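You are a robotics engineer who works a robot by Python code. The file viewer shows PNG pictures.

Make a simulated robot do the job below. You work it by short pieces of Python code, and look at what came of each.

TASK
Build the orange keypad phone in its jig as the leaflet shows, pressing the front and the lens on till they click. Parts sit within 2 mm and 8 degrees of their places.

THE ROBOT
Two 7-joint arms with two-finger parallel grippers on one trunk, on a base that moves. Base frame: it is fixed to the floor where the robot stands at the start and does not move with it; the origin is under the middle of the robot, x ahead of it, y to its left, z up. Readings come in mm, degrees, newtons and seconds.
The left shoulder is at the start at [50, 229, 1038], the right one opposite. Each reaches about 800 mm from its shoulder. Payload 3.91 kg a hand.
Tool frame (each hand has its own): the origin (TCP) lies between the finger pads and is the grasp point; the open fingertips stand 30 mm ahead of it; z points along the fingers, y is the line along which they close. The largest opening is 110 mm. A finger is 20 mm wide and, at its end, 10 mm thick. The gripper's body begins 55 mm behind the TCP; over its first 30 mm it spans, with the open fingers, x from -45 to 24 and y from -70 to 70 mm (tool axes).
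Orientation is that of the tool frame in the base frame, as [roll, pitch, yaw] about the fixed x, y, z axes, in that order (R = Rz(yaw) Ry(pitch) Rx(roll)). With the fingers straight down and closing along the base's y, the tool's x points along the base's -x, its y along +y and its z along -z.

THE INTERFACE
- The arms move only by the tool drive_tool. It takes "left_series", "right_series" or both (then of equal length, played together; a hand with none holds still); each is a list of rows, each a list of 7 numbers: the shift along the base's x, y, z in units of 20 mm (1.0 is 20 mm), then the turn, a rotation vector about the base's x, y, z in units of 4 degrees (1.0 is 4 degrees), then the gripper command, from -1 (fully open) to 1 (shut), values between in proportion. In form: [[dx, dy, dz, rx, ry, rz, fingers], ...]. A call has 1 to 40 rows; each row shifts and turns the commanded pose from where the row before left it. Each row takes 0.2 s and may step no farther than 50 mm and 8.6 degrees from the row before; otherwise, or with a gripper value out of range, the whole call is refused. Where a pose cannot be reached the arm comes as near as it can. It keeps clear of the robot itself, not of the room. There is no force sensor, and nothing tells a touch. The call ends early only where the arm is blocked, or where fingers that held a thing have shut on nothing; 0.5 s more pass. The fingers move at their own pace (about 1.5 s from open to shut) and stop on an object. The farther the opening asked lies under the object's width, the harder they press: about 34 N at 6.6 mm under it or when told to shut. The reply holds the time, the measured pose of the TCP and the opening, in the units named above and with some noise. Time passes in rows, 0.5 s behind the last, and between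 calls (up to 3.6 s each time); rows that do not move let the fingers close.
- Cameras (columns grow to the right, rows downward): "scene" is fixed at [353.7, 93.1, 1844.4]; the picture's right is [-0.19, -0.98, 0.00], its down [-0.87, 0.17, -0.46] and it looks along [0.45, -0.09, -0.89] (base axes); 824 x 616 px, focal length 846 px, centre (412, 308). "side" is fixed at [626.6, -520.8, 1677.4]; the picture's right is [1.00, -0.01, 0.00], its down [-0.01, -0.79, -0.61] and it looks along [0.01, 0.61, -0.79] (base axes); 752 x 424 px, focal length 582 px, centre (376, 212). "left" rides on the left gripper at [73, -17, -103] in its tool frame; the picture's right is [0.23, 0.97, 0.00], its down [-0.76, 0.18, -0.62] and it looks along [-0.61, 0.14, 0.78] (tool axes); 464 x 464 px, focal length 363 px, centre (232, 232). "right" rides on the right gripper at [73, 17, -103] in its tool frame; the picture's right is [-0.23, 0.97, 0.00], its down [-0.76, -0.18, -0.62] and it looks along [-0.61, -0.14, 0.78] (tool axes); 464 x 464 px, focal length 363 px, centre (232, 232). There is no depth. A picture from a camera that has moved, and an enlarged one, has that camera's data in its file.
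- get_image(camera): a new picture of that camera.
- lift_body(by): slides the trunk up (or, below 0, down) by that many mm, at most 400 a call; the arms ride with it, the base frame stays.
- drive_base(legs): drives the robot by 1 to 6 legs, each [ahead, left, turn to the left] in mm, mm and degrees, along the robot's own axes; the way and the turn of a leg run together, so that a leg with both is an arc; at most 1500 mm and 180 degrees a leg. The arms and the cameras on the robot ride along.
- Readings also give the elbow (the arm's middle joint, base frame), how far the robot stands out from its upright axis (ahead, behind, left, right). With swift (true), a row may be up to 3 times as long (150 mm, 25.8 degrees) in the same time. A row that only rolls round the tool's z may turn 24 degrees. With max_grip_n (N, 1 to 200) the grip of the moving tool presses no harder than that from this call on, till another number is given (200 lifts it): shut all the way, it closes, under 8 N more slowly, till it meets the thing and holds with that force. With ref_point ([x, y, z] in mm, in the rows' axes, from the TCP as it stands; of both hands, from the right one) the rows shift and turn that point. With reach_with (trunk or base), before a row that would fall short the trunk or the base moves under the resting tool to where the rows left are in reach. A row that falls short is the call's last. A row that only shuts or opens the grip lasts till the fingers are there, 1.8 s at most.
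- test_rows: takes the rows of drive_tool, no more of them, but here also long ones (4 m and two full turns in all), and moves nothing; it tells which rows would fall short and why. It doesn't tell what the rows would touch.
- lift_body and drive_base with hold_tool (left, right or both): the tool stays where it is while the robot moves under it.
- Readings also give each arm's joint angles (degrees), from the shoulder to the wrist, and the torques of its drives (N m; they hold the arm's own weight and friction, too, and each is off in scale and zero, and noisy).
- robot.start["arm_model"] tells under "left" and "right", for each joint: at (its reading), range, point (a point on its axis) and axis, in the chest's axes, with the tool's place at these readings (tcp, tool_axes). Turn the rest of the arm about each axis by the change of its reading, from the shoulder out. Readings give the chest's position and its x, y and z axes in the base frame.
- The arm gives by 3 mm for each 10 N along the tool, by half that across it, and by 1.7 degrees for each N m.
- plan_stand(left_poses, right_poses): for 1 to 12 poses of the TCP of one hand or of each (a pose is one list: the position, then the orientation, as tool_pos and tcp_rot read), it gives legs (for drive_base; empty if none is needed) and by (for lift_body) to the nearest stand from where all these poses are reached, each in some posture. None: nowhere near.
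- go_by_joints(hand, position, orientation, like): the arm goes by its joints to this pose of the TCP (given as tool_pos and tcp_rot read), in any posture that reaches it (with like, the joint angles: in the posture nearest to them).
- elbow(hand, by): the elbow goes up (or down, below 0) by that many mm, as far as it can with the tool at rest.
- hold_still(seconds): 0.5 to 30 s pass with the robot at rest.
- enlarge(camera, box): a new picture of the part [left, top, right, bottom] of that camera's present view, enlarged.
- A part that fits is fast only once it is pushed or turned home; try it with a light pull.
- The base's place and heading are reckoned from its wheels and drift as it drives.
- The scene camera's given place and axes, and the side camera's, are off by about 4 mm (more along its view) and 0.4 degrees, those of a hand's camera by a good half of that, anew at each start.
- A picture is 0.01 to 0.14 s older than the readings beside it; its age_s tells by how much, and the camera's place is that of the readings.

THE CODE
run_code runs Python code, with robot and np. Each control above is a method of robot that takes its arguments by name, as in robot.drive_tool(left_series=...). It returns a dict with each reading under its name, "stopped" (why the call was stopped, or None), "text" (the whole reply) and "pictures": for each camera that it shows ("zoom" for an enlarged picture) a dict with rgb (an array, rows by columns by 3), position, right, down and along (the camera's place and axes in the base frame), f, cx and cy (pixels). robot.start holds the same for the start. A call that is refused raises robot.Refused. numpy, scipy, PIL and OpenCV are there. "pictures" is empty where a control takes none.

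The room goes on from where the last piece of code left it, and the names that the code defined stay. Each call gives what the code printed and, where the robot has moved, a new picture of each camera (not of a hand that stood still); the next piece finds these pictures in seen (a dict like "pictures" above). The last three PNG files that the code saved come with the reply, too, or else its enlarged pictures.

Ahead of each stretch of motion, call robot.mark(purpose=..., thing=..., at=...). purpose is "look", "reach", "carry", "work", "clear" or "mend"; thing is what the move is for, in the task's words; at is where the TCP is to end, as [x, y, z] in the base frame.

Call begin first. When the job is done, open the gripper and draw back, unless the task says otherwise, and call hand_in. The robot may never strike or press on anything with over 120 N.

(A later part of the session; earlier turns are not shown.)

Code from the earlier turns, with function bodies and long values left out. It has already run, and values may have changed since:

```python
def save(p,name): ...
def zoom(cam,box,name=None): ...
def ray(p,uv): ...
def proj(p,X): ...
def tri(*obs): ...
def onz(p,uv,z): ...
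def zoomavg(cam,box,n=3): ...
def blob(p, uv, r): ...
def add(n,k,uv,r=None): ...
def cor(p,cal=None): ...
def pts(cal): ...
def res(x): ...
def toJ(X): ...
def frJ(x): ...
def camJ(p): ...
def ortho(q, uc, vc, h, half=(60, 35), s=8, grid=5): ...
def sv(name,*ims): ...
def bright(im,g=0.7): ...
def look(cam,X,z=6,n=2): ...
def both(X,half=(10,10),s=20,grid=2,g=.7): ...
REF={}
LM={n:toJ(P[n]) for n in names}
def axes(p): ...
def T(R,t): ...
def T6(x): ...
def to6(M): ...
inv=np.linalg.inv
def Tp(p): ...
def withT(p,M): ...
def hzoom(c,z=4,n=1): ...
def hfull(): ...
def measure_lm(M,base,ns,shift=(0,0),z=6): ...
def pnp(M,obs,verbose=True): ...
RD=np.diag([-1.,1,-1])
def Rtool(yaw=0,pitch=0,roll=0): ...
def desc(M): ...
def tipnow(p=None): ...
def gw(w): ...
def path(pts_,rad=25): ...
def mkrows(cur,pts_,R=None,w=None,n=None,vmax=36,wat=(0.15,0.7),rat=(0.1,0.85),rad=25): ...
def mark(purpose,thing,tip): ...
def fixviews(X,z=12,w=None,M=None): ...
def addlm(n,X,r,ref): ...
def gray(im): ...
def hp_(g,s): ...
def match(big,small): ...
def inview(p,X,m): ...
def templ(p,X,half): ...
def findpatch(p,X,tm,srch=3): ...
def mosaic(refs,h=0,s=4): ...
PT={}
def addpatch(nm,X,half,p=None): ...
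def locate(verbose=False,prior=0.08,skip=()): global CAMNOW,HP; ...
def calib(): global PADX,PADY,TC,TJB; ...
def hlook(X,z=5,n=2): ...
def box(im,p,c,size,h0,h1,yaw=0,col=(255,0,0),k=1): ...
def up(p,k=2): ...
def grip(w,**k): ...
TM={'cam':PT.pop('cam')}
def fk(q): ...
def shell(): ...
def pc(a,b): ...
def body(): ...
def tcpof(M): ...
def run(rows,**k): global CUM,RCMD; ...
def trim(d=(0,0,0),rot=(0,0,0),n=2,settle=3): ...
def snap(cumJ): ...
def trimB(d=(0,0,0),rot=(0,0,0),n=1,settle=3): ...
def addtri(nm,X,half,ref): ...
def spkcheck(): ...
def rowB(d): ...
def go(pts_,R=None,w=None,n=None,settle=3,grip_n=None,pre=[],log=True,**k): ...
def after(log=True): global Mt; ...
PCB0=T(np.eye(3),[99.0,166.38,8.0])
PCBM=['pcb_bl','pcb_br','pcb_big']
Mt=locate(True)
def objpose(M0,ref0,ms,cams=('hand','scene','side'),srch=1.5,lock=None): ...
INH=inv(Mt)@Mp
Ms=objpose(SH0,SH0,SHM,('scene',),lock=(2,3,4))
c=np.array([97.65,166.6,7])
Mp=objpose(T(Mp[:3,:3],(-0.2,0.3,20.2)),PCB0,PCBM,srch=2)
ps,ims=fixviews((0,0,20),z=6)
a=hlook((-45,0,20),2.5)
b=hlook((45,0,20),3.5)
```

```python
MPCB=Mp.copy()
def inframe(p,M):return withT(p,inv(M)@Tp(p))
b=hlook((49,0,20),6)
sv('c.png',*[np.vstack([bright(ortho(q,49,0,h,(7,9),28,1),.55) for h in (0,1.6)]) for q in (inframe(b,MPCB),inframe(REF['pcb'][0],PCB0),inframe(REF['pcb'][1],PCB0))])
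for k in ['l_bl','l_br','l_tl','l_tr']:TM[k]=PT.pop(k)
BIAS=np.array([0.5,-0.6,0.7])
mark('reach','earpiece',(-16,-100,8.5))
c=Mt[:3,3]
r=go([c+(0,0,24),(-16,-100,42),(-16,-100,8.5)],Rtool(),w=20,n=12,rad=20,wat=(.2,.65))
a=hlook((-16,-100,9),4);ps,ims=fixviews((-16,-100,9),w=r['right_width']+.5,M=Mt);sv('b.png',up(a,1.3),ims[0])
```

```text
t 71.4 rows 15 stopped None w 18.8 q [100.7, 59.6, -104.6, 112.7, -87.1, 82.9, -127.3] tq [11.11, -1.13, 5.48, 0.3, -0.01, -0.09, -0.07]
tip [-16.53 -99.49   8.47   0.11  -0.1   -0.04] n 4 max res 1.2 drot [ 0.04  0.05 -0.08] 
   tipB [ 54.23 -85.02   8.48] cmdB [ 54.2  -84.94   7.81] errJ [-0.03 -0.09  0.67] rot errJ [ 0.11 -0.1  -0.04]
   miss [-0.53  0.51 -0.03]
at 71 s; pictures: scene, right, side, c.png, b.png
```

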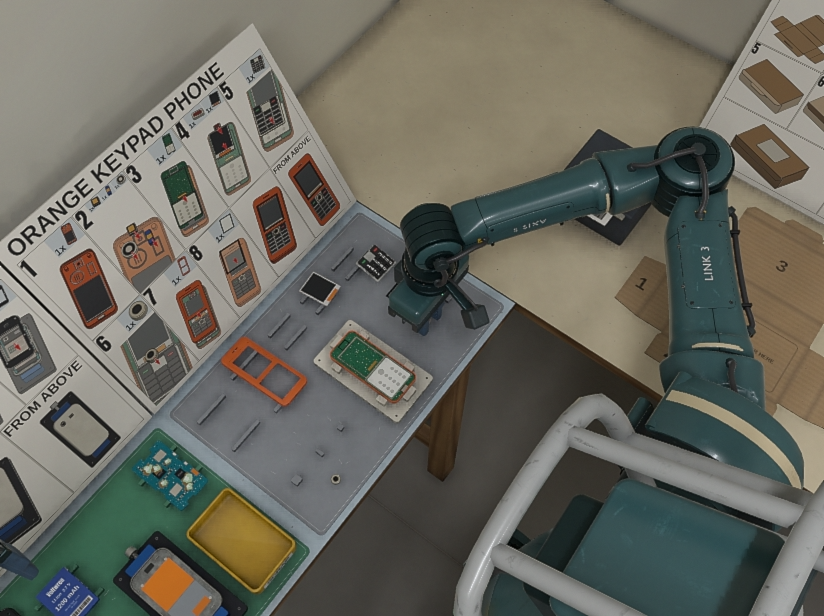

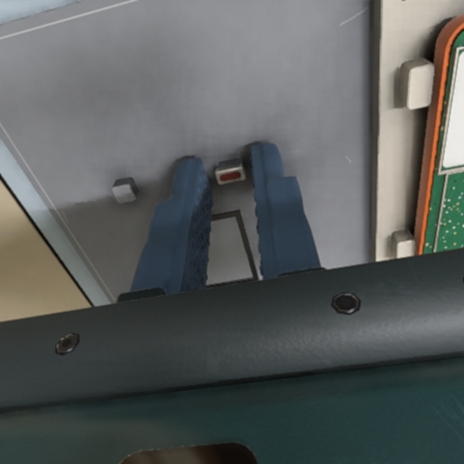

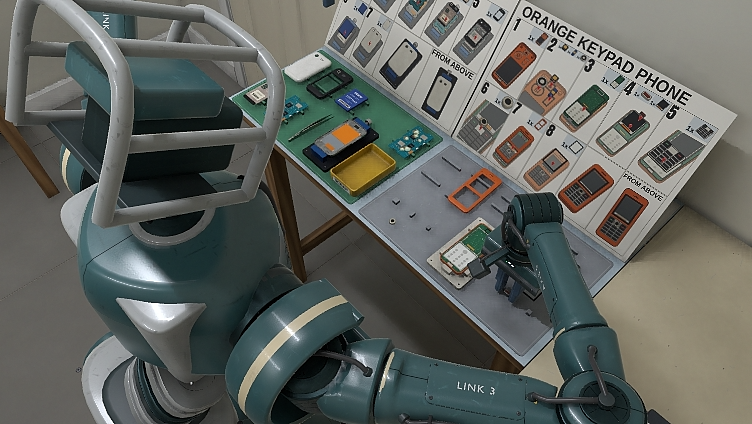

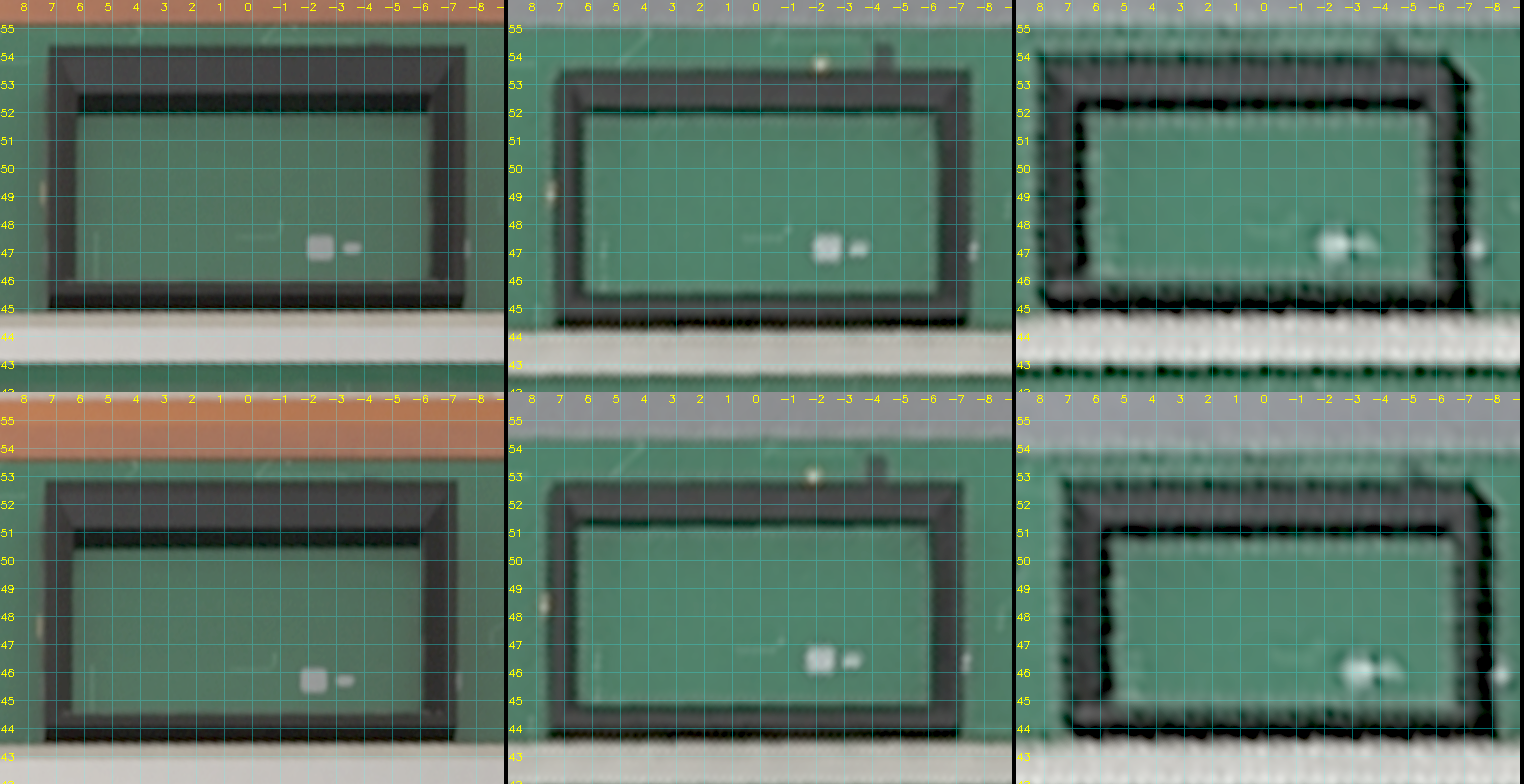

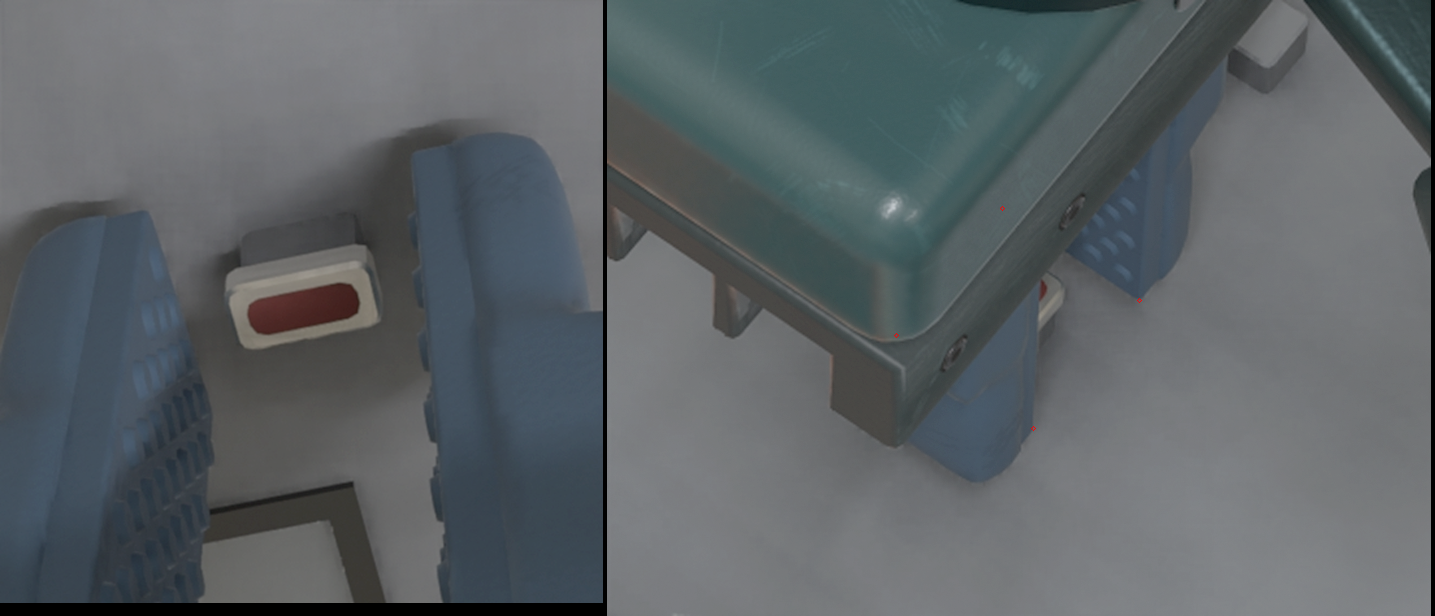

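```python
TM['ear']=PT.pop('ear');M_pre=Mt.copy()
r=grip(0,max_grip_n=5);after()
a=hlook((-16,-100,10),5);uv,c=findpatch(a,(-16,-99.6,10.1),TM['ear'],2);X=onz(a,uv,Mt[2,3]+1.65);EO=inv(Mt)@np.r_[X,1];print(X,c,EO)
sv('a.png',up(a,1.2))
if 10<r['right_width']<11.8 and c>0.7:
    tgt=(MPCB@[48.75,0,0,1])[:3]-Rtool(yaw=-0.45)@np.r_[EO[0],0,0]+(0,0,2.7);print(tgt)
    BIAS=np.array([0.5,-0.3,0.45])
    mark('carry','earpiece',tgt)
    c=Mt[:3,3]
    r=go([c+(0,0,36),tgt+(0,0,24),tgt],Rtool(yaw=-0.45),n=13,rad=20)
    X0=(Mt@EO)[:3];a=hlook(X0,5);print('rel',inv(MPCB)@np.r_[X0,1])
    ps,ims=fixviews(X0);sv('b.png',up(a,1.3),bright(ortho(inframe(a,MPCB),49,0,X0[2]-20.05,(7,9),28,1)),ims[1])
```

```text
t 72.4 rows 1 stopped None w 11.4 q [100.7, 59.6, -104.6, 112.7, -87.1, 82.9, -127.3] tq [11.33, -1.22, 5.15, 0.38, -0.01, -0.12, -0.03]
tip [-16.49 -99.43   8.32   0.09  -0.14  -0.07] n 3 max res 0.5 drot [-0.    0.02 -0.06] 
   tipB [ 54.23 -84.96   8.34] cmdB [ 54.2  -84.94   7.81] errJ [ 0.01 -0.03  0.52] rot errJ [ 0.08 -0.14 -0.07]
[-16.03 -99.49   9.97] 0.9266625046730042 [-0.46 -0.05 -1.65  1.  ]
[48.44 -0.24 22.71]
t 75.7 rows 16 stopped None w 11.4 q [99.6, 37.7, -102.1, 95.5, -82.9, 83.2, -122.5] tq [14.27, 0.02, 5.64, -0.13, -0.03, -0.07, -0.04]
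tip [47.89 -1.18 22.28 -0.    0.02 -0.53] n 3 max res 0.5 drot [0.04 0.13 0.  ] 
   tipB [36.4  31.15 22.27] cmdB [35.61 32.1  22.25] errJ [-0.05 -1.24  0.02] rot errJ [-0.    0.02 -0.08]
   miss [-0.55 -0.94 -0.43]
rel [48.21 -0.99  3.92  1.  ]
at 76 s; pictures: scene, right, side, a.png, b.png
```

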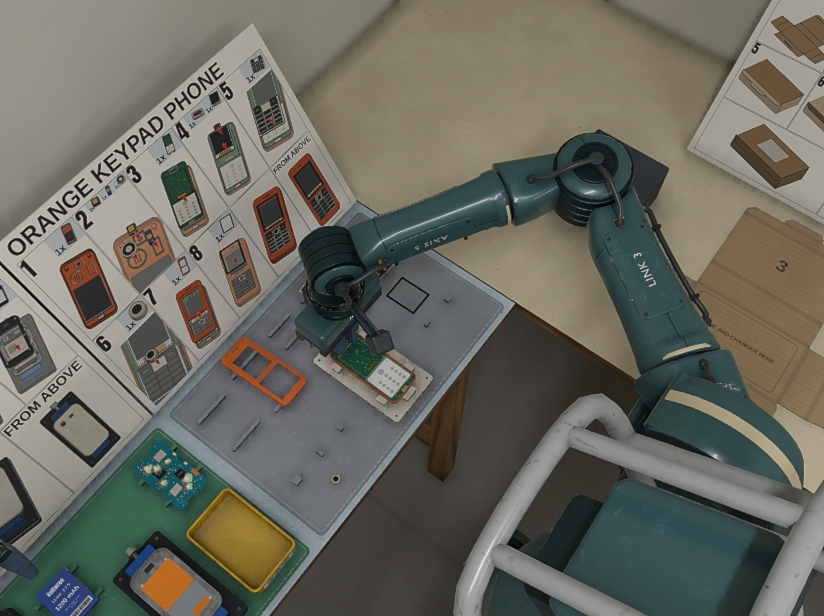

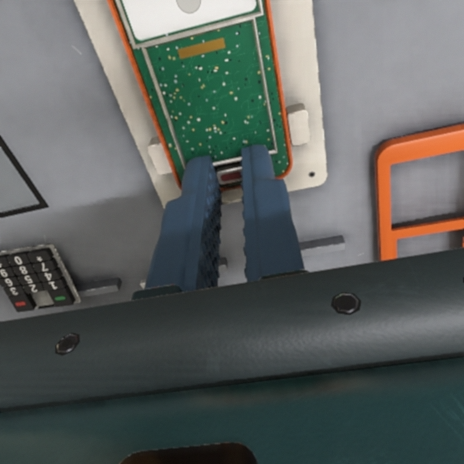

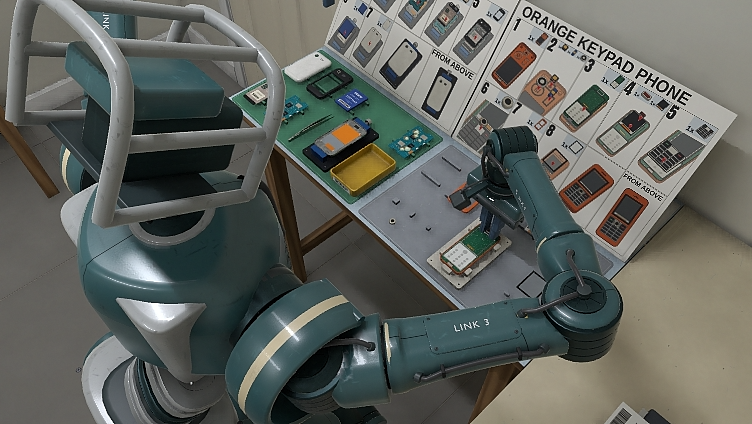

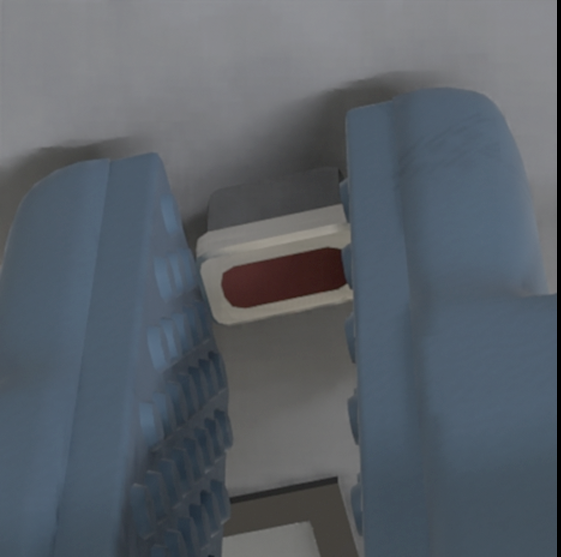

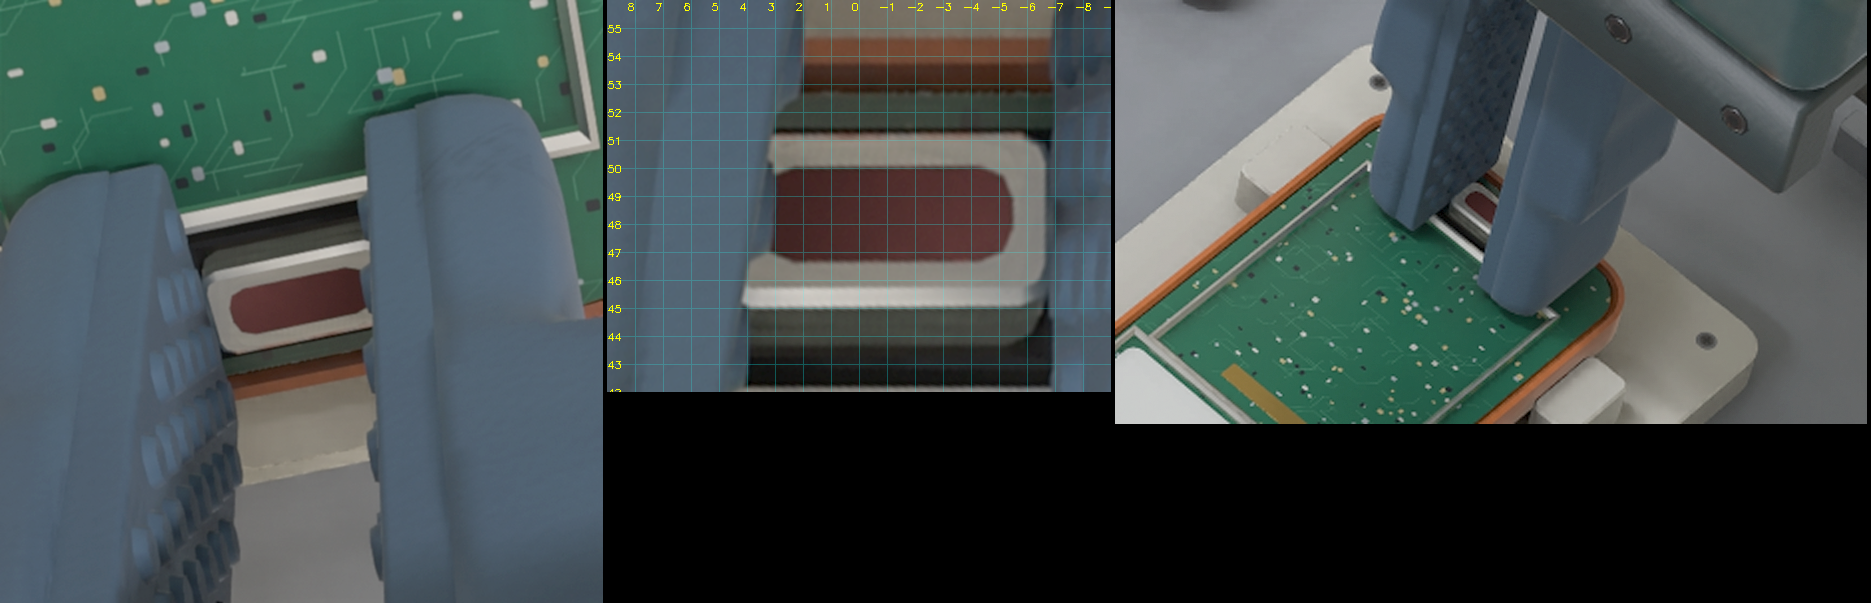

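```python
trimB((-0.1,1.0,0.1),n=1,settle=2)
MPCB=objpose(MPCB,PCB0,PCBM)
e=(inv(MPCB)@Mt@EO)[:2]+(0.14,0)-(48.75,0);print('e',e)
if abs(e).max()<0.6:
    mark('clear','earpiece',Mt[:3,3]);grip(17);after()
X0=(MPCB@[48.75,0,3,1])[:3];a=hlook(X0,5)
ps,ims=fixviews(X0);sv('b.png',up(a,1.3),bright(ortho(inframe(a,MPCB),49,0,3,(7,9),28,1)),bright(ortho(inframe(ps[1],MPCB),49,0,3,(7,9),28,1)))
```

```text
t 76.4 rows 3 stopped None w 11.4 q [99.6, 37.4, -102.1, 95.4, -82.9, 83.2, -122.3] tq [13.99, -0.54, 5.47, -0.28, -0.03, -0.1, -0.06]
tip [48.05  0.23 22.48  0.05  0.07 -0.54] n 4 max res 0.5 drot [0.03 0.04 0.  ] 
   tipB [35.58 32.31 22.47] cmdB [35.51 33.1  22.35] errJ [-0.48 -0.64  0.12] rot errJ [ 0.05  0.07 -0.09]
obj [ 0.14  0.05 19.97 -0.1   0.08 -0.55] {'right': 4, 'scene': 8, 'side': 9} res med 0.40 max 1.9
e [-0.25  0.59]
t 77.0 rows 1 stopped None w 17.2 q [99.6, 37.4, -102.1, 95.4, -82.9, 83.2, -122.3] tq [14.24, -0.36, 5.47, -0.37, -0.03, -0.13, -0.1]
tip [47.99  0.21 22.38  0.06  0.08 -0.53] n 4 max res 0.6 drot [0.04 0.04 0.01] 
   tipB [35.55 32.25 22.37] cmdB [35.51 33.1  22.35] errJ [-0.54 -0.66  0.02] rot errJ [ 0.06  0.08 -0.08]
at 77 s; pictures: scene, right, side, b.png
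```

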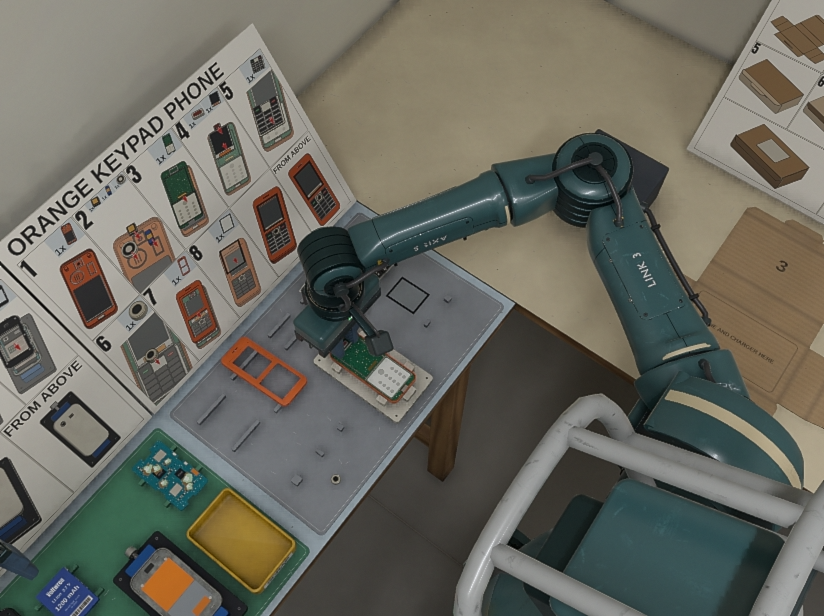

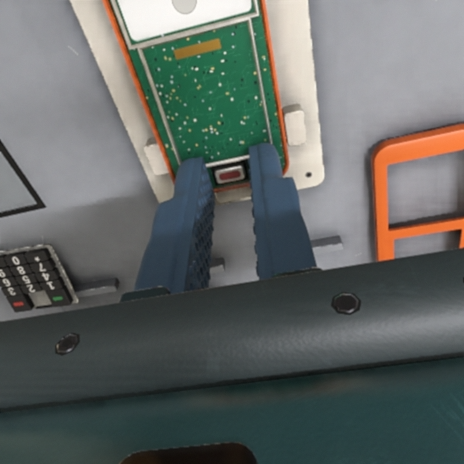

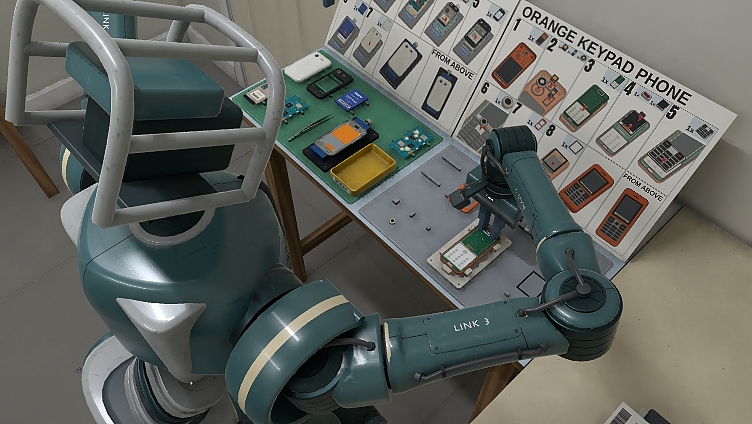

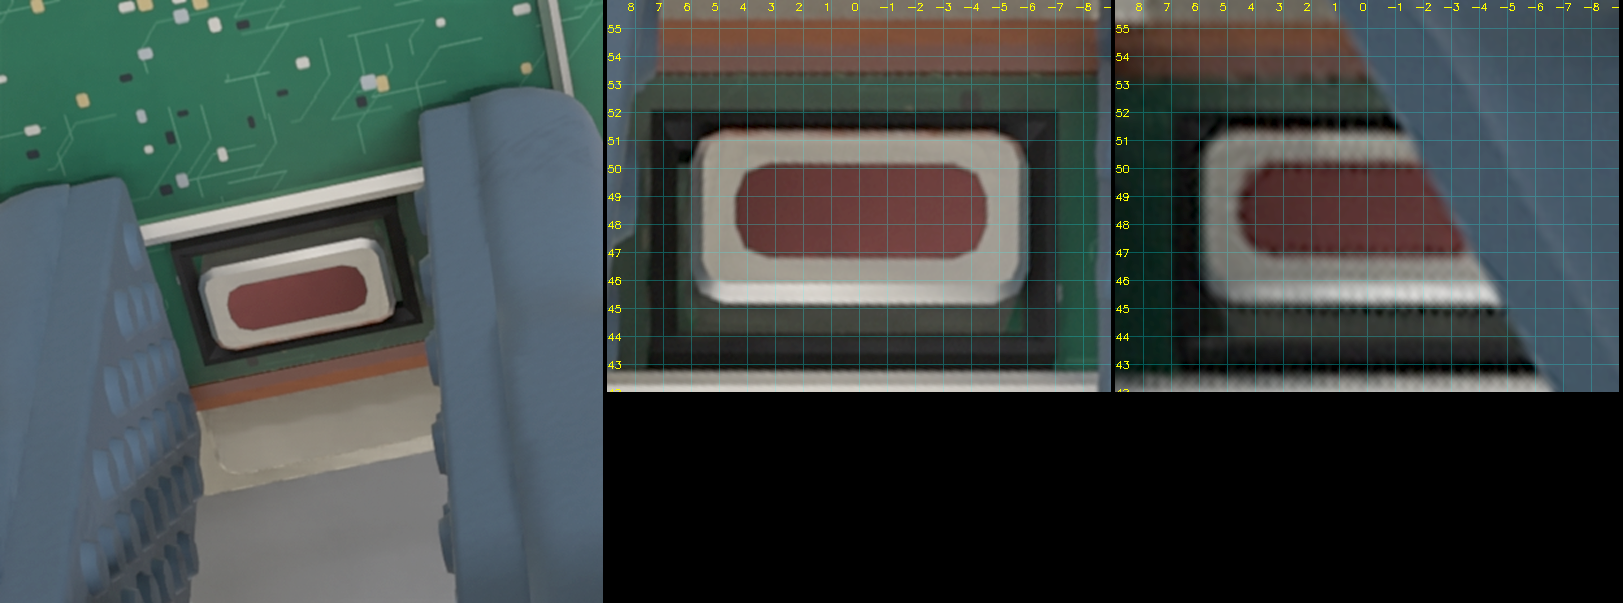

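```python
def marks(prefix,M0,lst,ref,half=(2,2)):
    ns=[];qs=[inframe(p,M0) for p in ref]
    for i,x in enumerate(lst):
        nm='%s%d'%(prefix,i);addtri(nm,x,half,qs);TM[nm]=PT.pop(nm);ns.append(nm)
    return ns   # LM of these marks is in the part's own frame
I4=np.eye(4)
MD=T6([133.75,-50.7,10,0,0,6.3])
DM=marks('d',MD,[(21.6,16.3,0),(21.6,-16.3,0),(-16.1,16.3,0),(-16.1,-16.3,0),(-20,11,0),(-20,-11,0)],REF['disp'],(1.2,1.2))
sv('a.png',*[bright(ortho(inframe(p,MD),0,0,0,(26,21),18,2)) for p in REF['disp']])
MK=T6([97.2,-132.8,9.3,0,-11.3,-2.1])
sv('b.png',*[bright(ortho(inframe(p,MK),0,0,0,(25,24),17,2)) for p in REF['key']])
sv('c.png',*[np.vstack([bright(ortho(inframe(p,PCB0),u,v,1.5,(5,5),30,1)) for p in REF['pcb']]) for u,v in ((42,18),(42,-18),(-5,20),(-5,-20),(-48,20))])
```

```text
d0 [21.54 16.36  0.17] 0.01 1.0
d1 [ 21.57 -16.27   0.1 ] 0.01 0.99
d2 [-16.14  16.35   0.13] 0.01 0.99
d3 [-16.11 -16.29   0.04] 0.01 1.0
d4 [-20.14  11.06  -0.3 ] 0.27 1.0
d5 [-19.94 -10.99   0.36] 0.21 1.0
at 77 s; pictures: a.png, b.png, c.png
```

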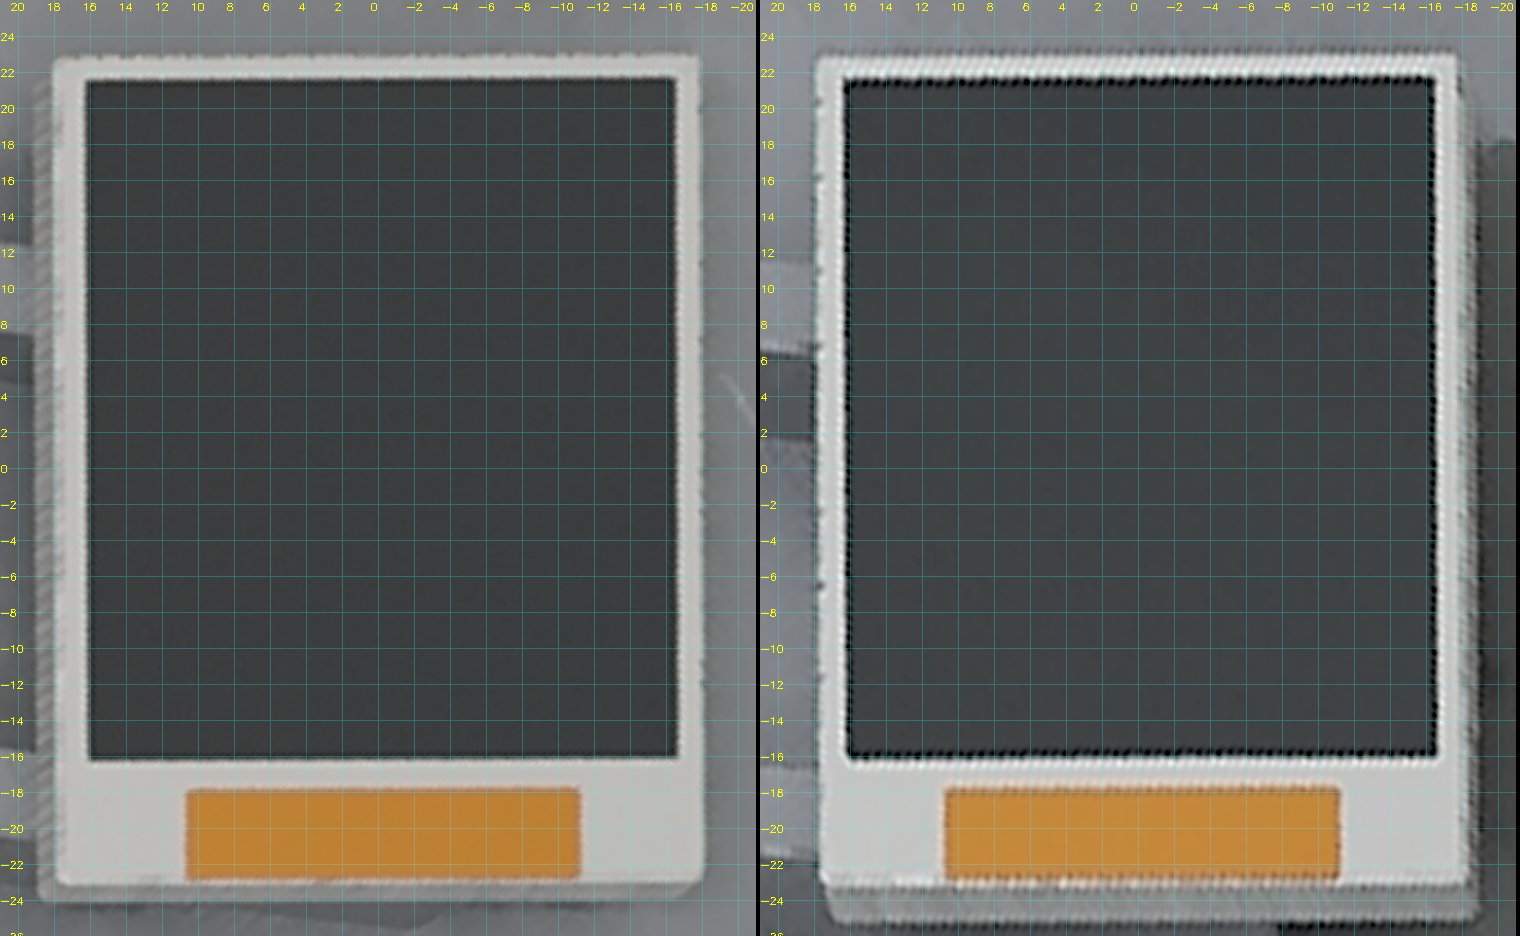

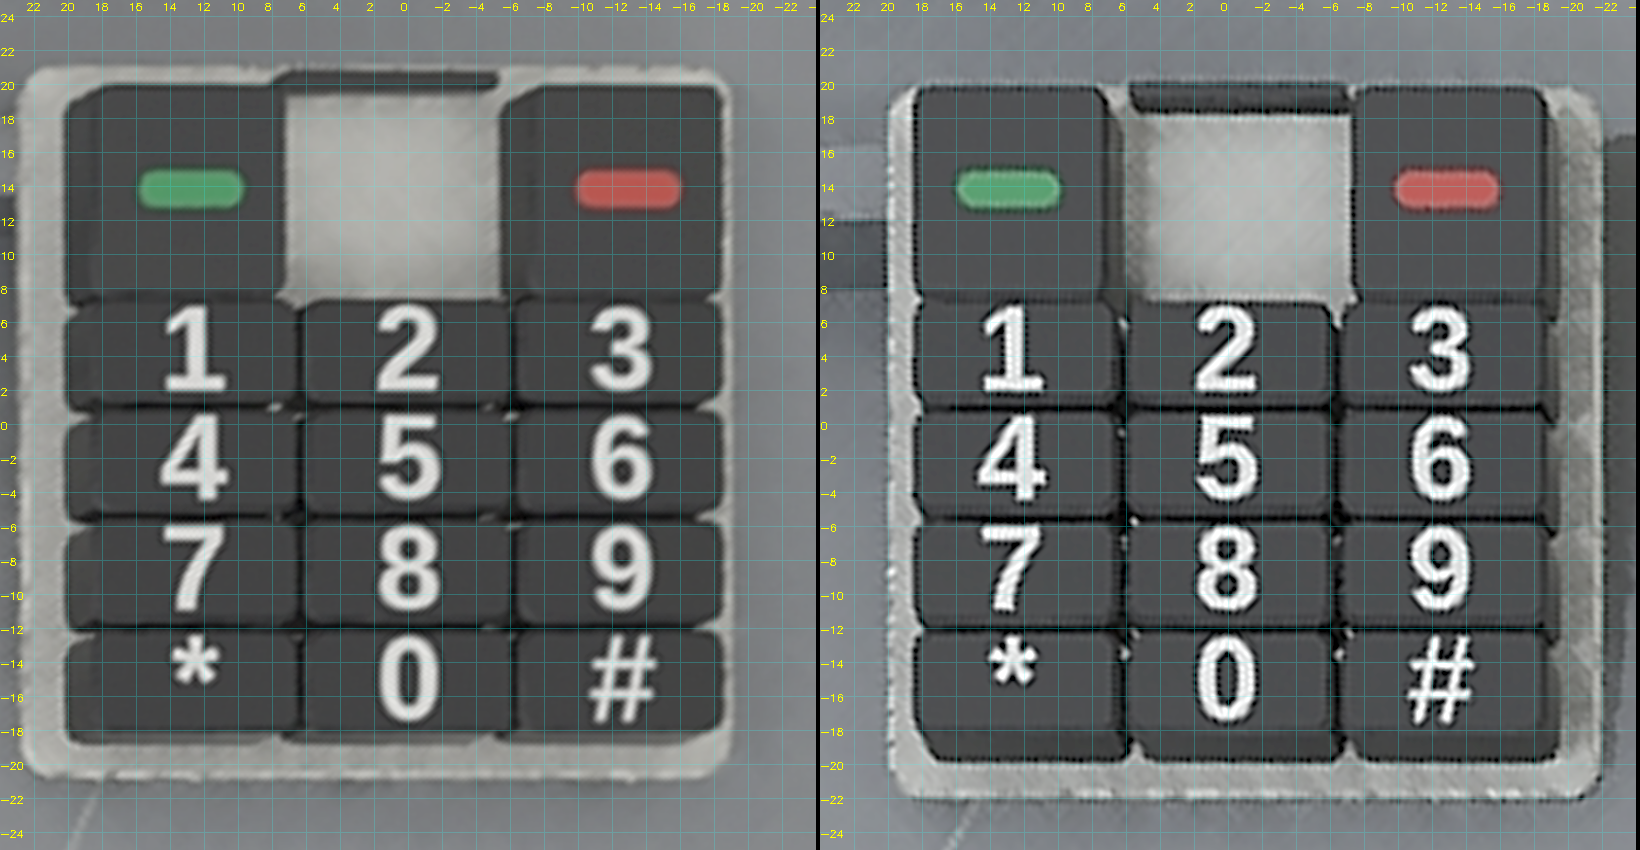

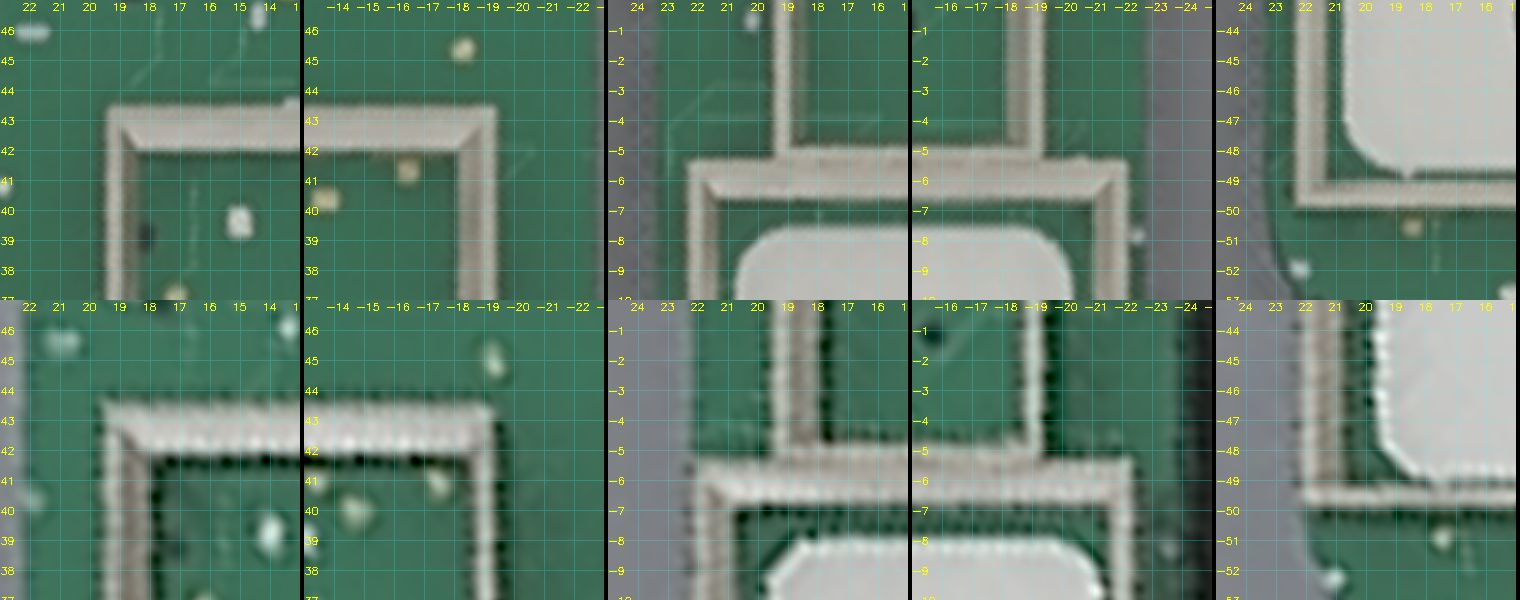

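```python
MD=MD@T6([-0.15,-0.1,0.1,0,0,0.35])
DM=marks('d',MD,[(21.75,16.35,0),(21.75,-16.35,0),(-16,16.35,0),(-16,-16.35,0),(-17.3,10.9,0),(-17.3,-10.9,0)],REF['disp'],(1.5,1.5))
def place_marks(ms,M,pre):
    for n in ms:LM[pre+n]=(M@np.r_[LM[n],1])[:3]
for i,n in enumerate(DM):addpatch('D%d'%i,(MD@np.r_[LM[n],1])[:3],(1.5,1.5),REF['disp'][0])
for k in ['l_tl','l_tr']:PT[k]=TM[k];LM[k]=onz(REF['lens'][0],proj(REF['lens'][0],LM[k]),0.95)
BIAS=np.array([0.2,-0.7,0.6])
tgt=(MD@[-2.5,0,-1.6,1])[:3]
mark('reach','display',tgt)
c=Mt[:3,3]
r=go([c+(0,0,22),tgt+(0,0,34),tgt],Rtool(yaw=6.65),w=45,n=13,rad=20,wat=(.15,.6))
a=hlook(tgt,2.5);ps,ims=fixviews(tgt,z=8,w=r['right_width'],M=Mt);sv('b.png',up(a,1.3),ims[0])
```

```text
d0 [21.76 16.35  0.02] 0.02 0.98
d1 [ 21.74 -16.34   0.02] 0.0 0.99
d2 [-15.99  16.34  -0.01] 0.01 0.99
d3 [-15.96 -16.39  -0.08] 0.01 0.99
d4 [-17.32  10.92   0.06] 0.0 0.99
d5 [-17.25 -10.94  -0.07] 0.02 1.0
t 80.3 rows 16 stopped None w 44.7 q [95.2, 33.2, -100.8, 71.9, -83.6, 83.8, -148.3] tq [16.11, 0.26, 5.16, -0.02, -0.03, -0.05, -0.1]
tip [131.44 -50.76   8.15  -0.15  -0.16   6.65] n 9 max res 0.6 drot [ 0.07  0.05 -0.  ] 
   tipB [131.67  50.14   8.14] cmdB [131.06  50.07   7.89] errJ [ 0.51 -0.36  0.25] rot errJ [-0.13 -0.17  0.  ]
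   miss [ 0.31  0.34 -0.35]
at 80 s; pictures: scene, right, side, b.png
```

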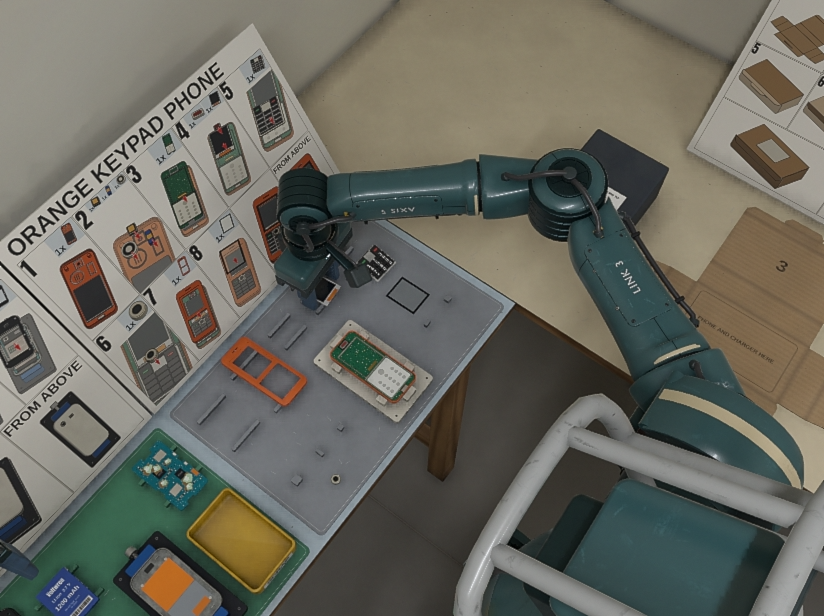

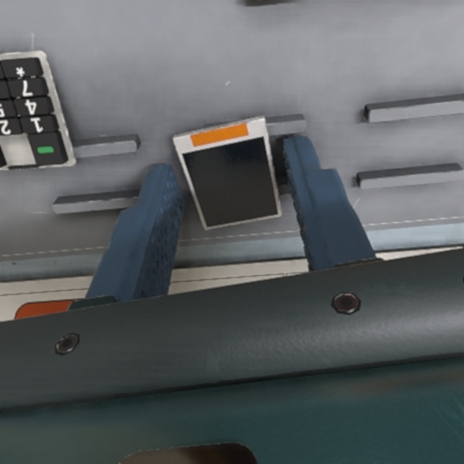

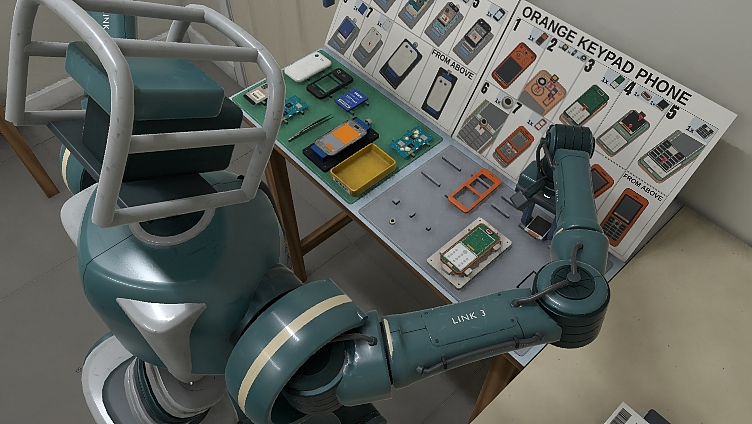

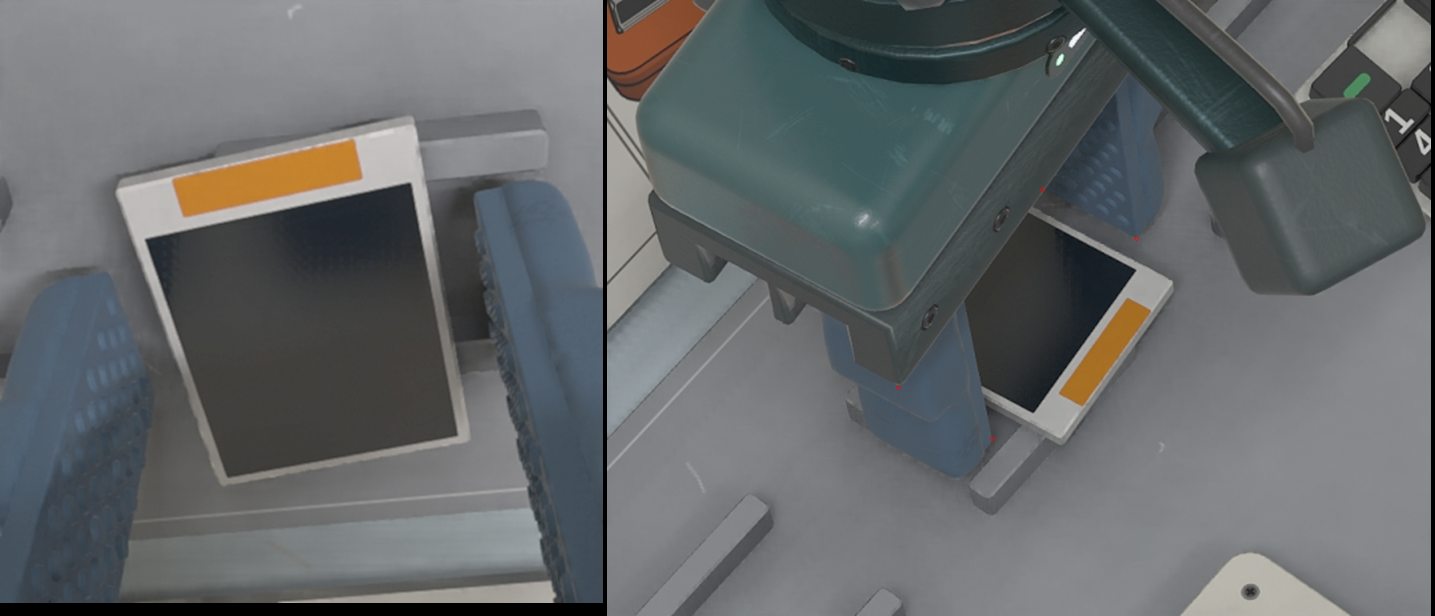

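```python
for i in range(6):PT.pop('D%d'%i)
MPCB=objpose(MPCB,PCB0,PCBM,('scene','side'))
r=grip(0,max_grip_n=6);after()
Md=objpose(MD,I4,DM);INH=inv(Mt)@Md;print(to6(T(RD,[0,0,0])@INH))
if 35<r['right_width']<36.6:
    G=MPCB@T6([19.05,0,0,0,0,0])@inv(INH);tgt=np.r_[G[:2,3],22.9];yaw=desc(G)[5];print(tgt,yaw)
    BIAS=np.array([0.15,-0.6,0.3])
    mark('carry','display',tgt)
    c=Mt[:3,3]
    r=go([c+(0,0,38),tgt+(0,0,25),tgt],Rtool(yaw=yaw),n=14,rad=20)
    Md=objpose(Mt@INH,I4,DM);print('rel',to6(inv(MPCB)@Md))
    a=hlook(tgt,2.5);ps,ims=fixviews(tgt,z=8);sv('b.png',up(a,1.3),ims[1])
```

```text
obj [ 0.15  0.07 20.11  0.09  0.02 -0.49] {'right': 0, 'scene': 11, 'side': 11} res med 0.30 max 0.7
t 81.3 rows 1 stopped None w 35.8 q [95.2, 33.2, -100.8, 71.9, -83.6, 83.8, -148.3] tq [15.79, -0.34, 5.18, -0.33, -0.04, -0.07, -0.09]
tip [131.45 -50.86   8.18  -0.14  -0.19   6.64] n 4 max res 0.5 drot [0.04 0.05 0.01] 
   tipB [131.75  50.08   8.17] cmdB [131.06  50.07   7.89] errJ [ 0.52 -0.45  0.28] rot errJ [-0.11 -0.2  -0.01]
obj [133.58 -50.55  10.44   0.91  -0.     6.62] {'right': 6, 'scene': 4, 'side': 5} res med 0.33 max 1.2
[ 2.15  0.05  2.25  1.04  0.13 -0.02]
[17.04 -0.16 22.9 ] -0.46960168713447575
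t 84.8 rows 17 stopped None w 35.8 q [100.4, 41.0, -101.8, 103.7, -83.3, 83.2, -117.9] tq [13.94, -0.83, 5.93, 0.03, -0.01, -0.02, -0.08]
tip [16.   -0.1  23.12  0.4   0.01 -0.13] n 4 max res 1.5 drot [ 0.08  0.16 -0.02] 
   tipB [11.96 10.63 23.12] cmdB [12.27 11.62 22.6 ] errJ [-0.89 -0.53  0.52] rot errJ [0.4  0.01 0.34]
   miss [-1.04  0.07  0.22]
obj [18.18 -0.09 25.33  1.32  0.33 -0.25] {'right': 6, 'scene': 4, 'side': 5} res med 0.55 max 1.4
rel [18.03  0.    5.23  1.23  0.31  0.25]
at 85 s; pictures: scene, right, side, b.png
```

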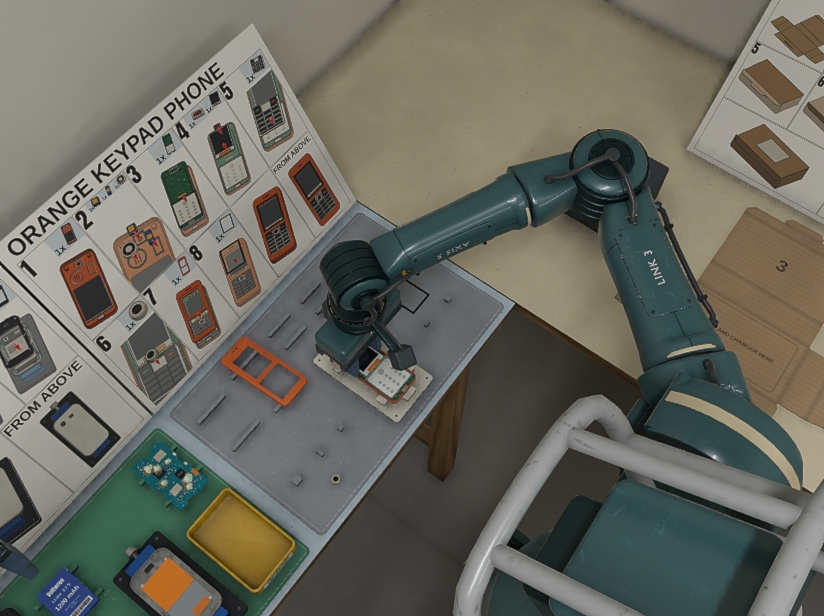

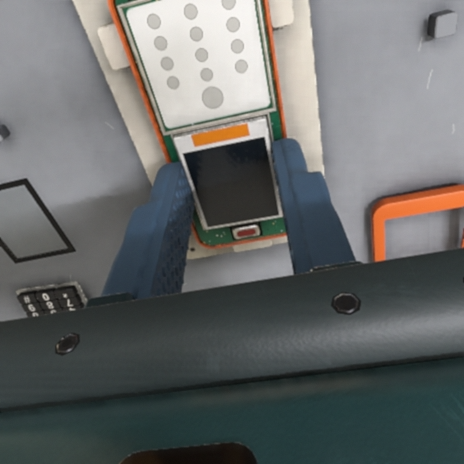

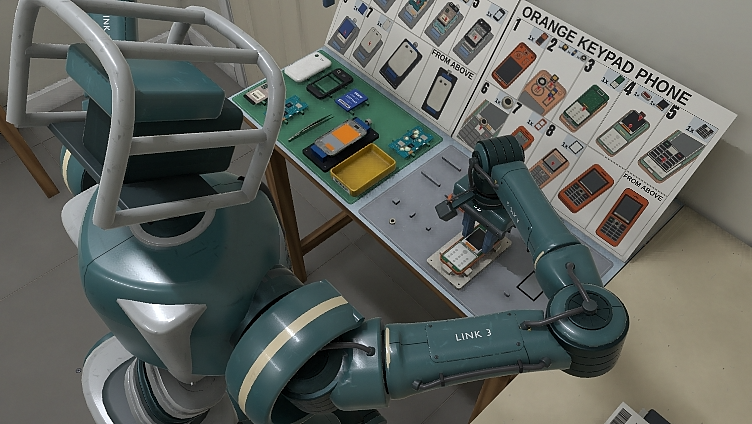

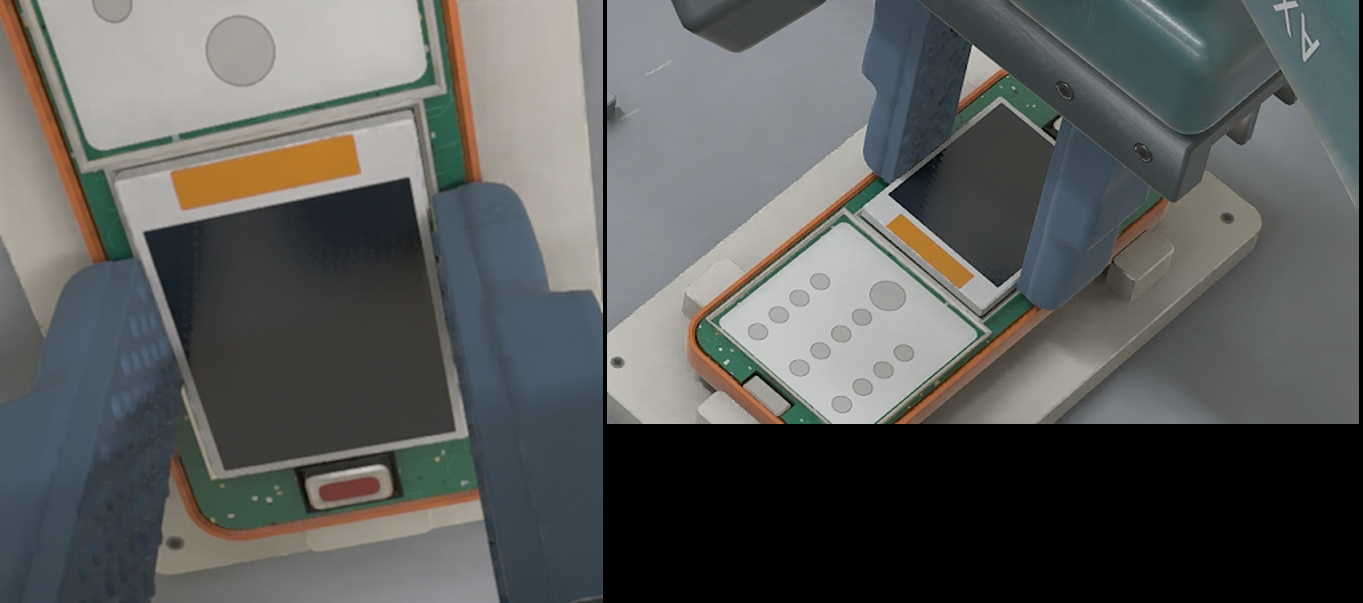

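```python
trim((1.1,0,-0.3),n=1,settle=2)
Md=objpose(Mt@INH,I4,DM);e=to6(inv(MPCB)@Md);print('rel',e)
if abs(e[0]-19.05)<0.62 and abs(e[1])<0.62:
    mark('clear','display',Mt[:3,3]);grip(42);after()
    Md=objpose(MPCB@T6([19.05,0,3.1,0,0,0]),I4,DM);print('rel',to6(inv(MPCB)@Md))
a=hlook(tgt,2.5);ps,ims=fixviews(tgt,z=8);sv('b.png',up(a,1.3),ims[1])
```

```text
t 85.5 rows 3 stopped None w 35.8 q [100.4, 40.9, -101.7, 103.3, -83.3, 83.2, -118.1] tq [13.12, -0.49, 5.61, 0.23, -0.09, -0.11, -0.08]
tip [17.71 -0.2  23.37  0.37  0.02 -0.15] n 4 max res 2.8 drot [ 0.02  0.11 -0.09] 
   tipB [13.3  11.69 23.37] cmdB [13.09 12.36 22.3 ] errJ [-0.29 -0.64  1.07] rot errJ [0.37 0.02 0.32]
obj [19.87 -0.2  25.6   1.36  0.33 -0.23] {'right': 6, 'scene': 4, 'side': 5} res med 0.44 max 1.2
rel [19.72 -0.1   5.5   1.27  0.32  0.26]
at 86 s; pictures: scene, side, b.png
```

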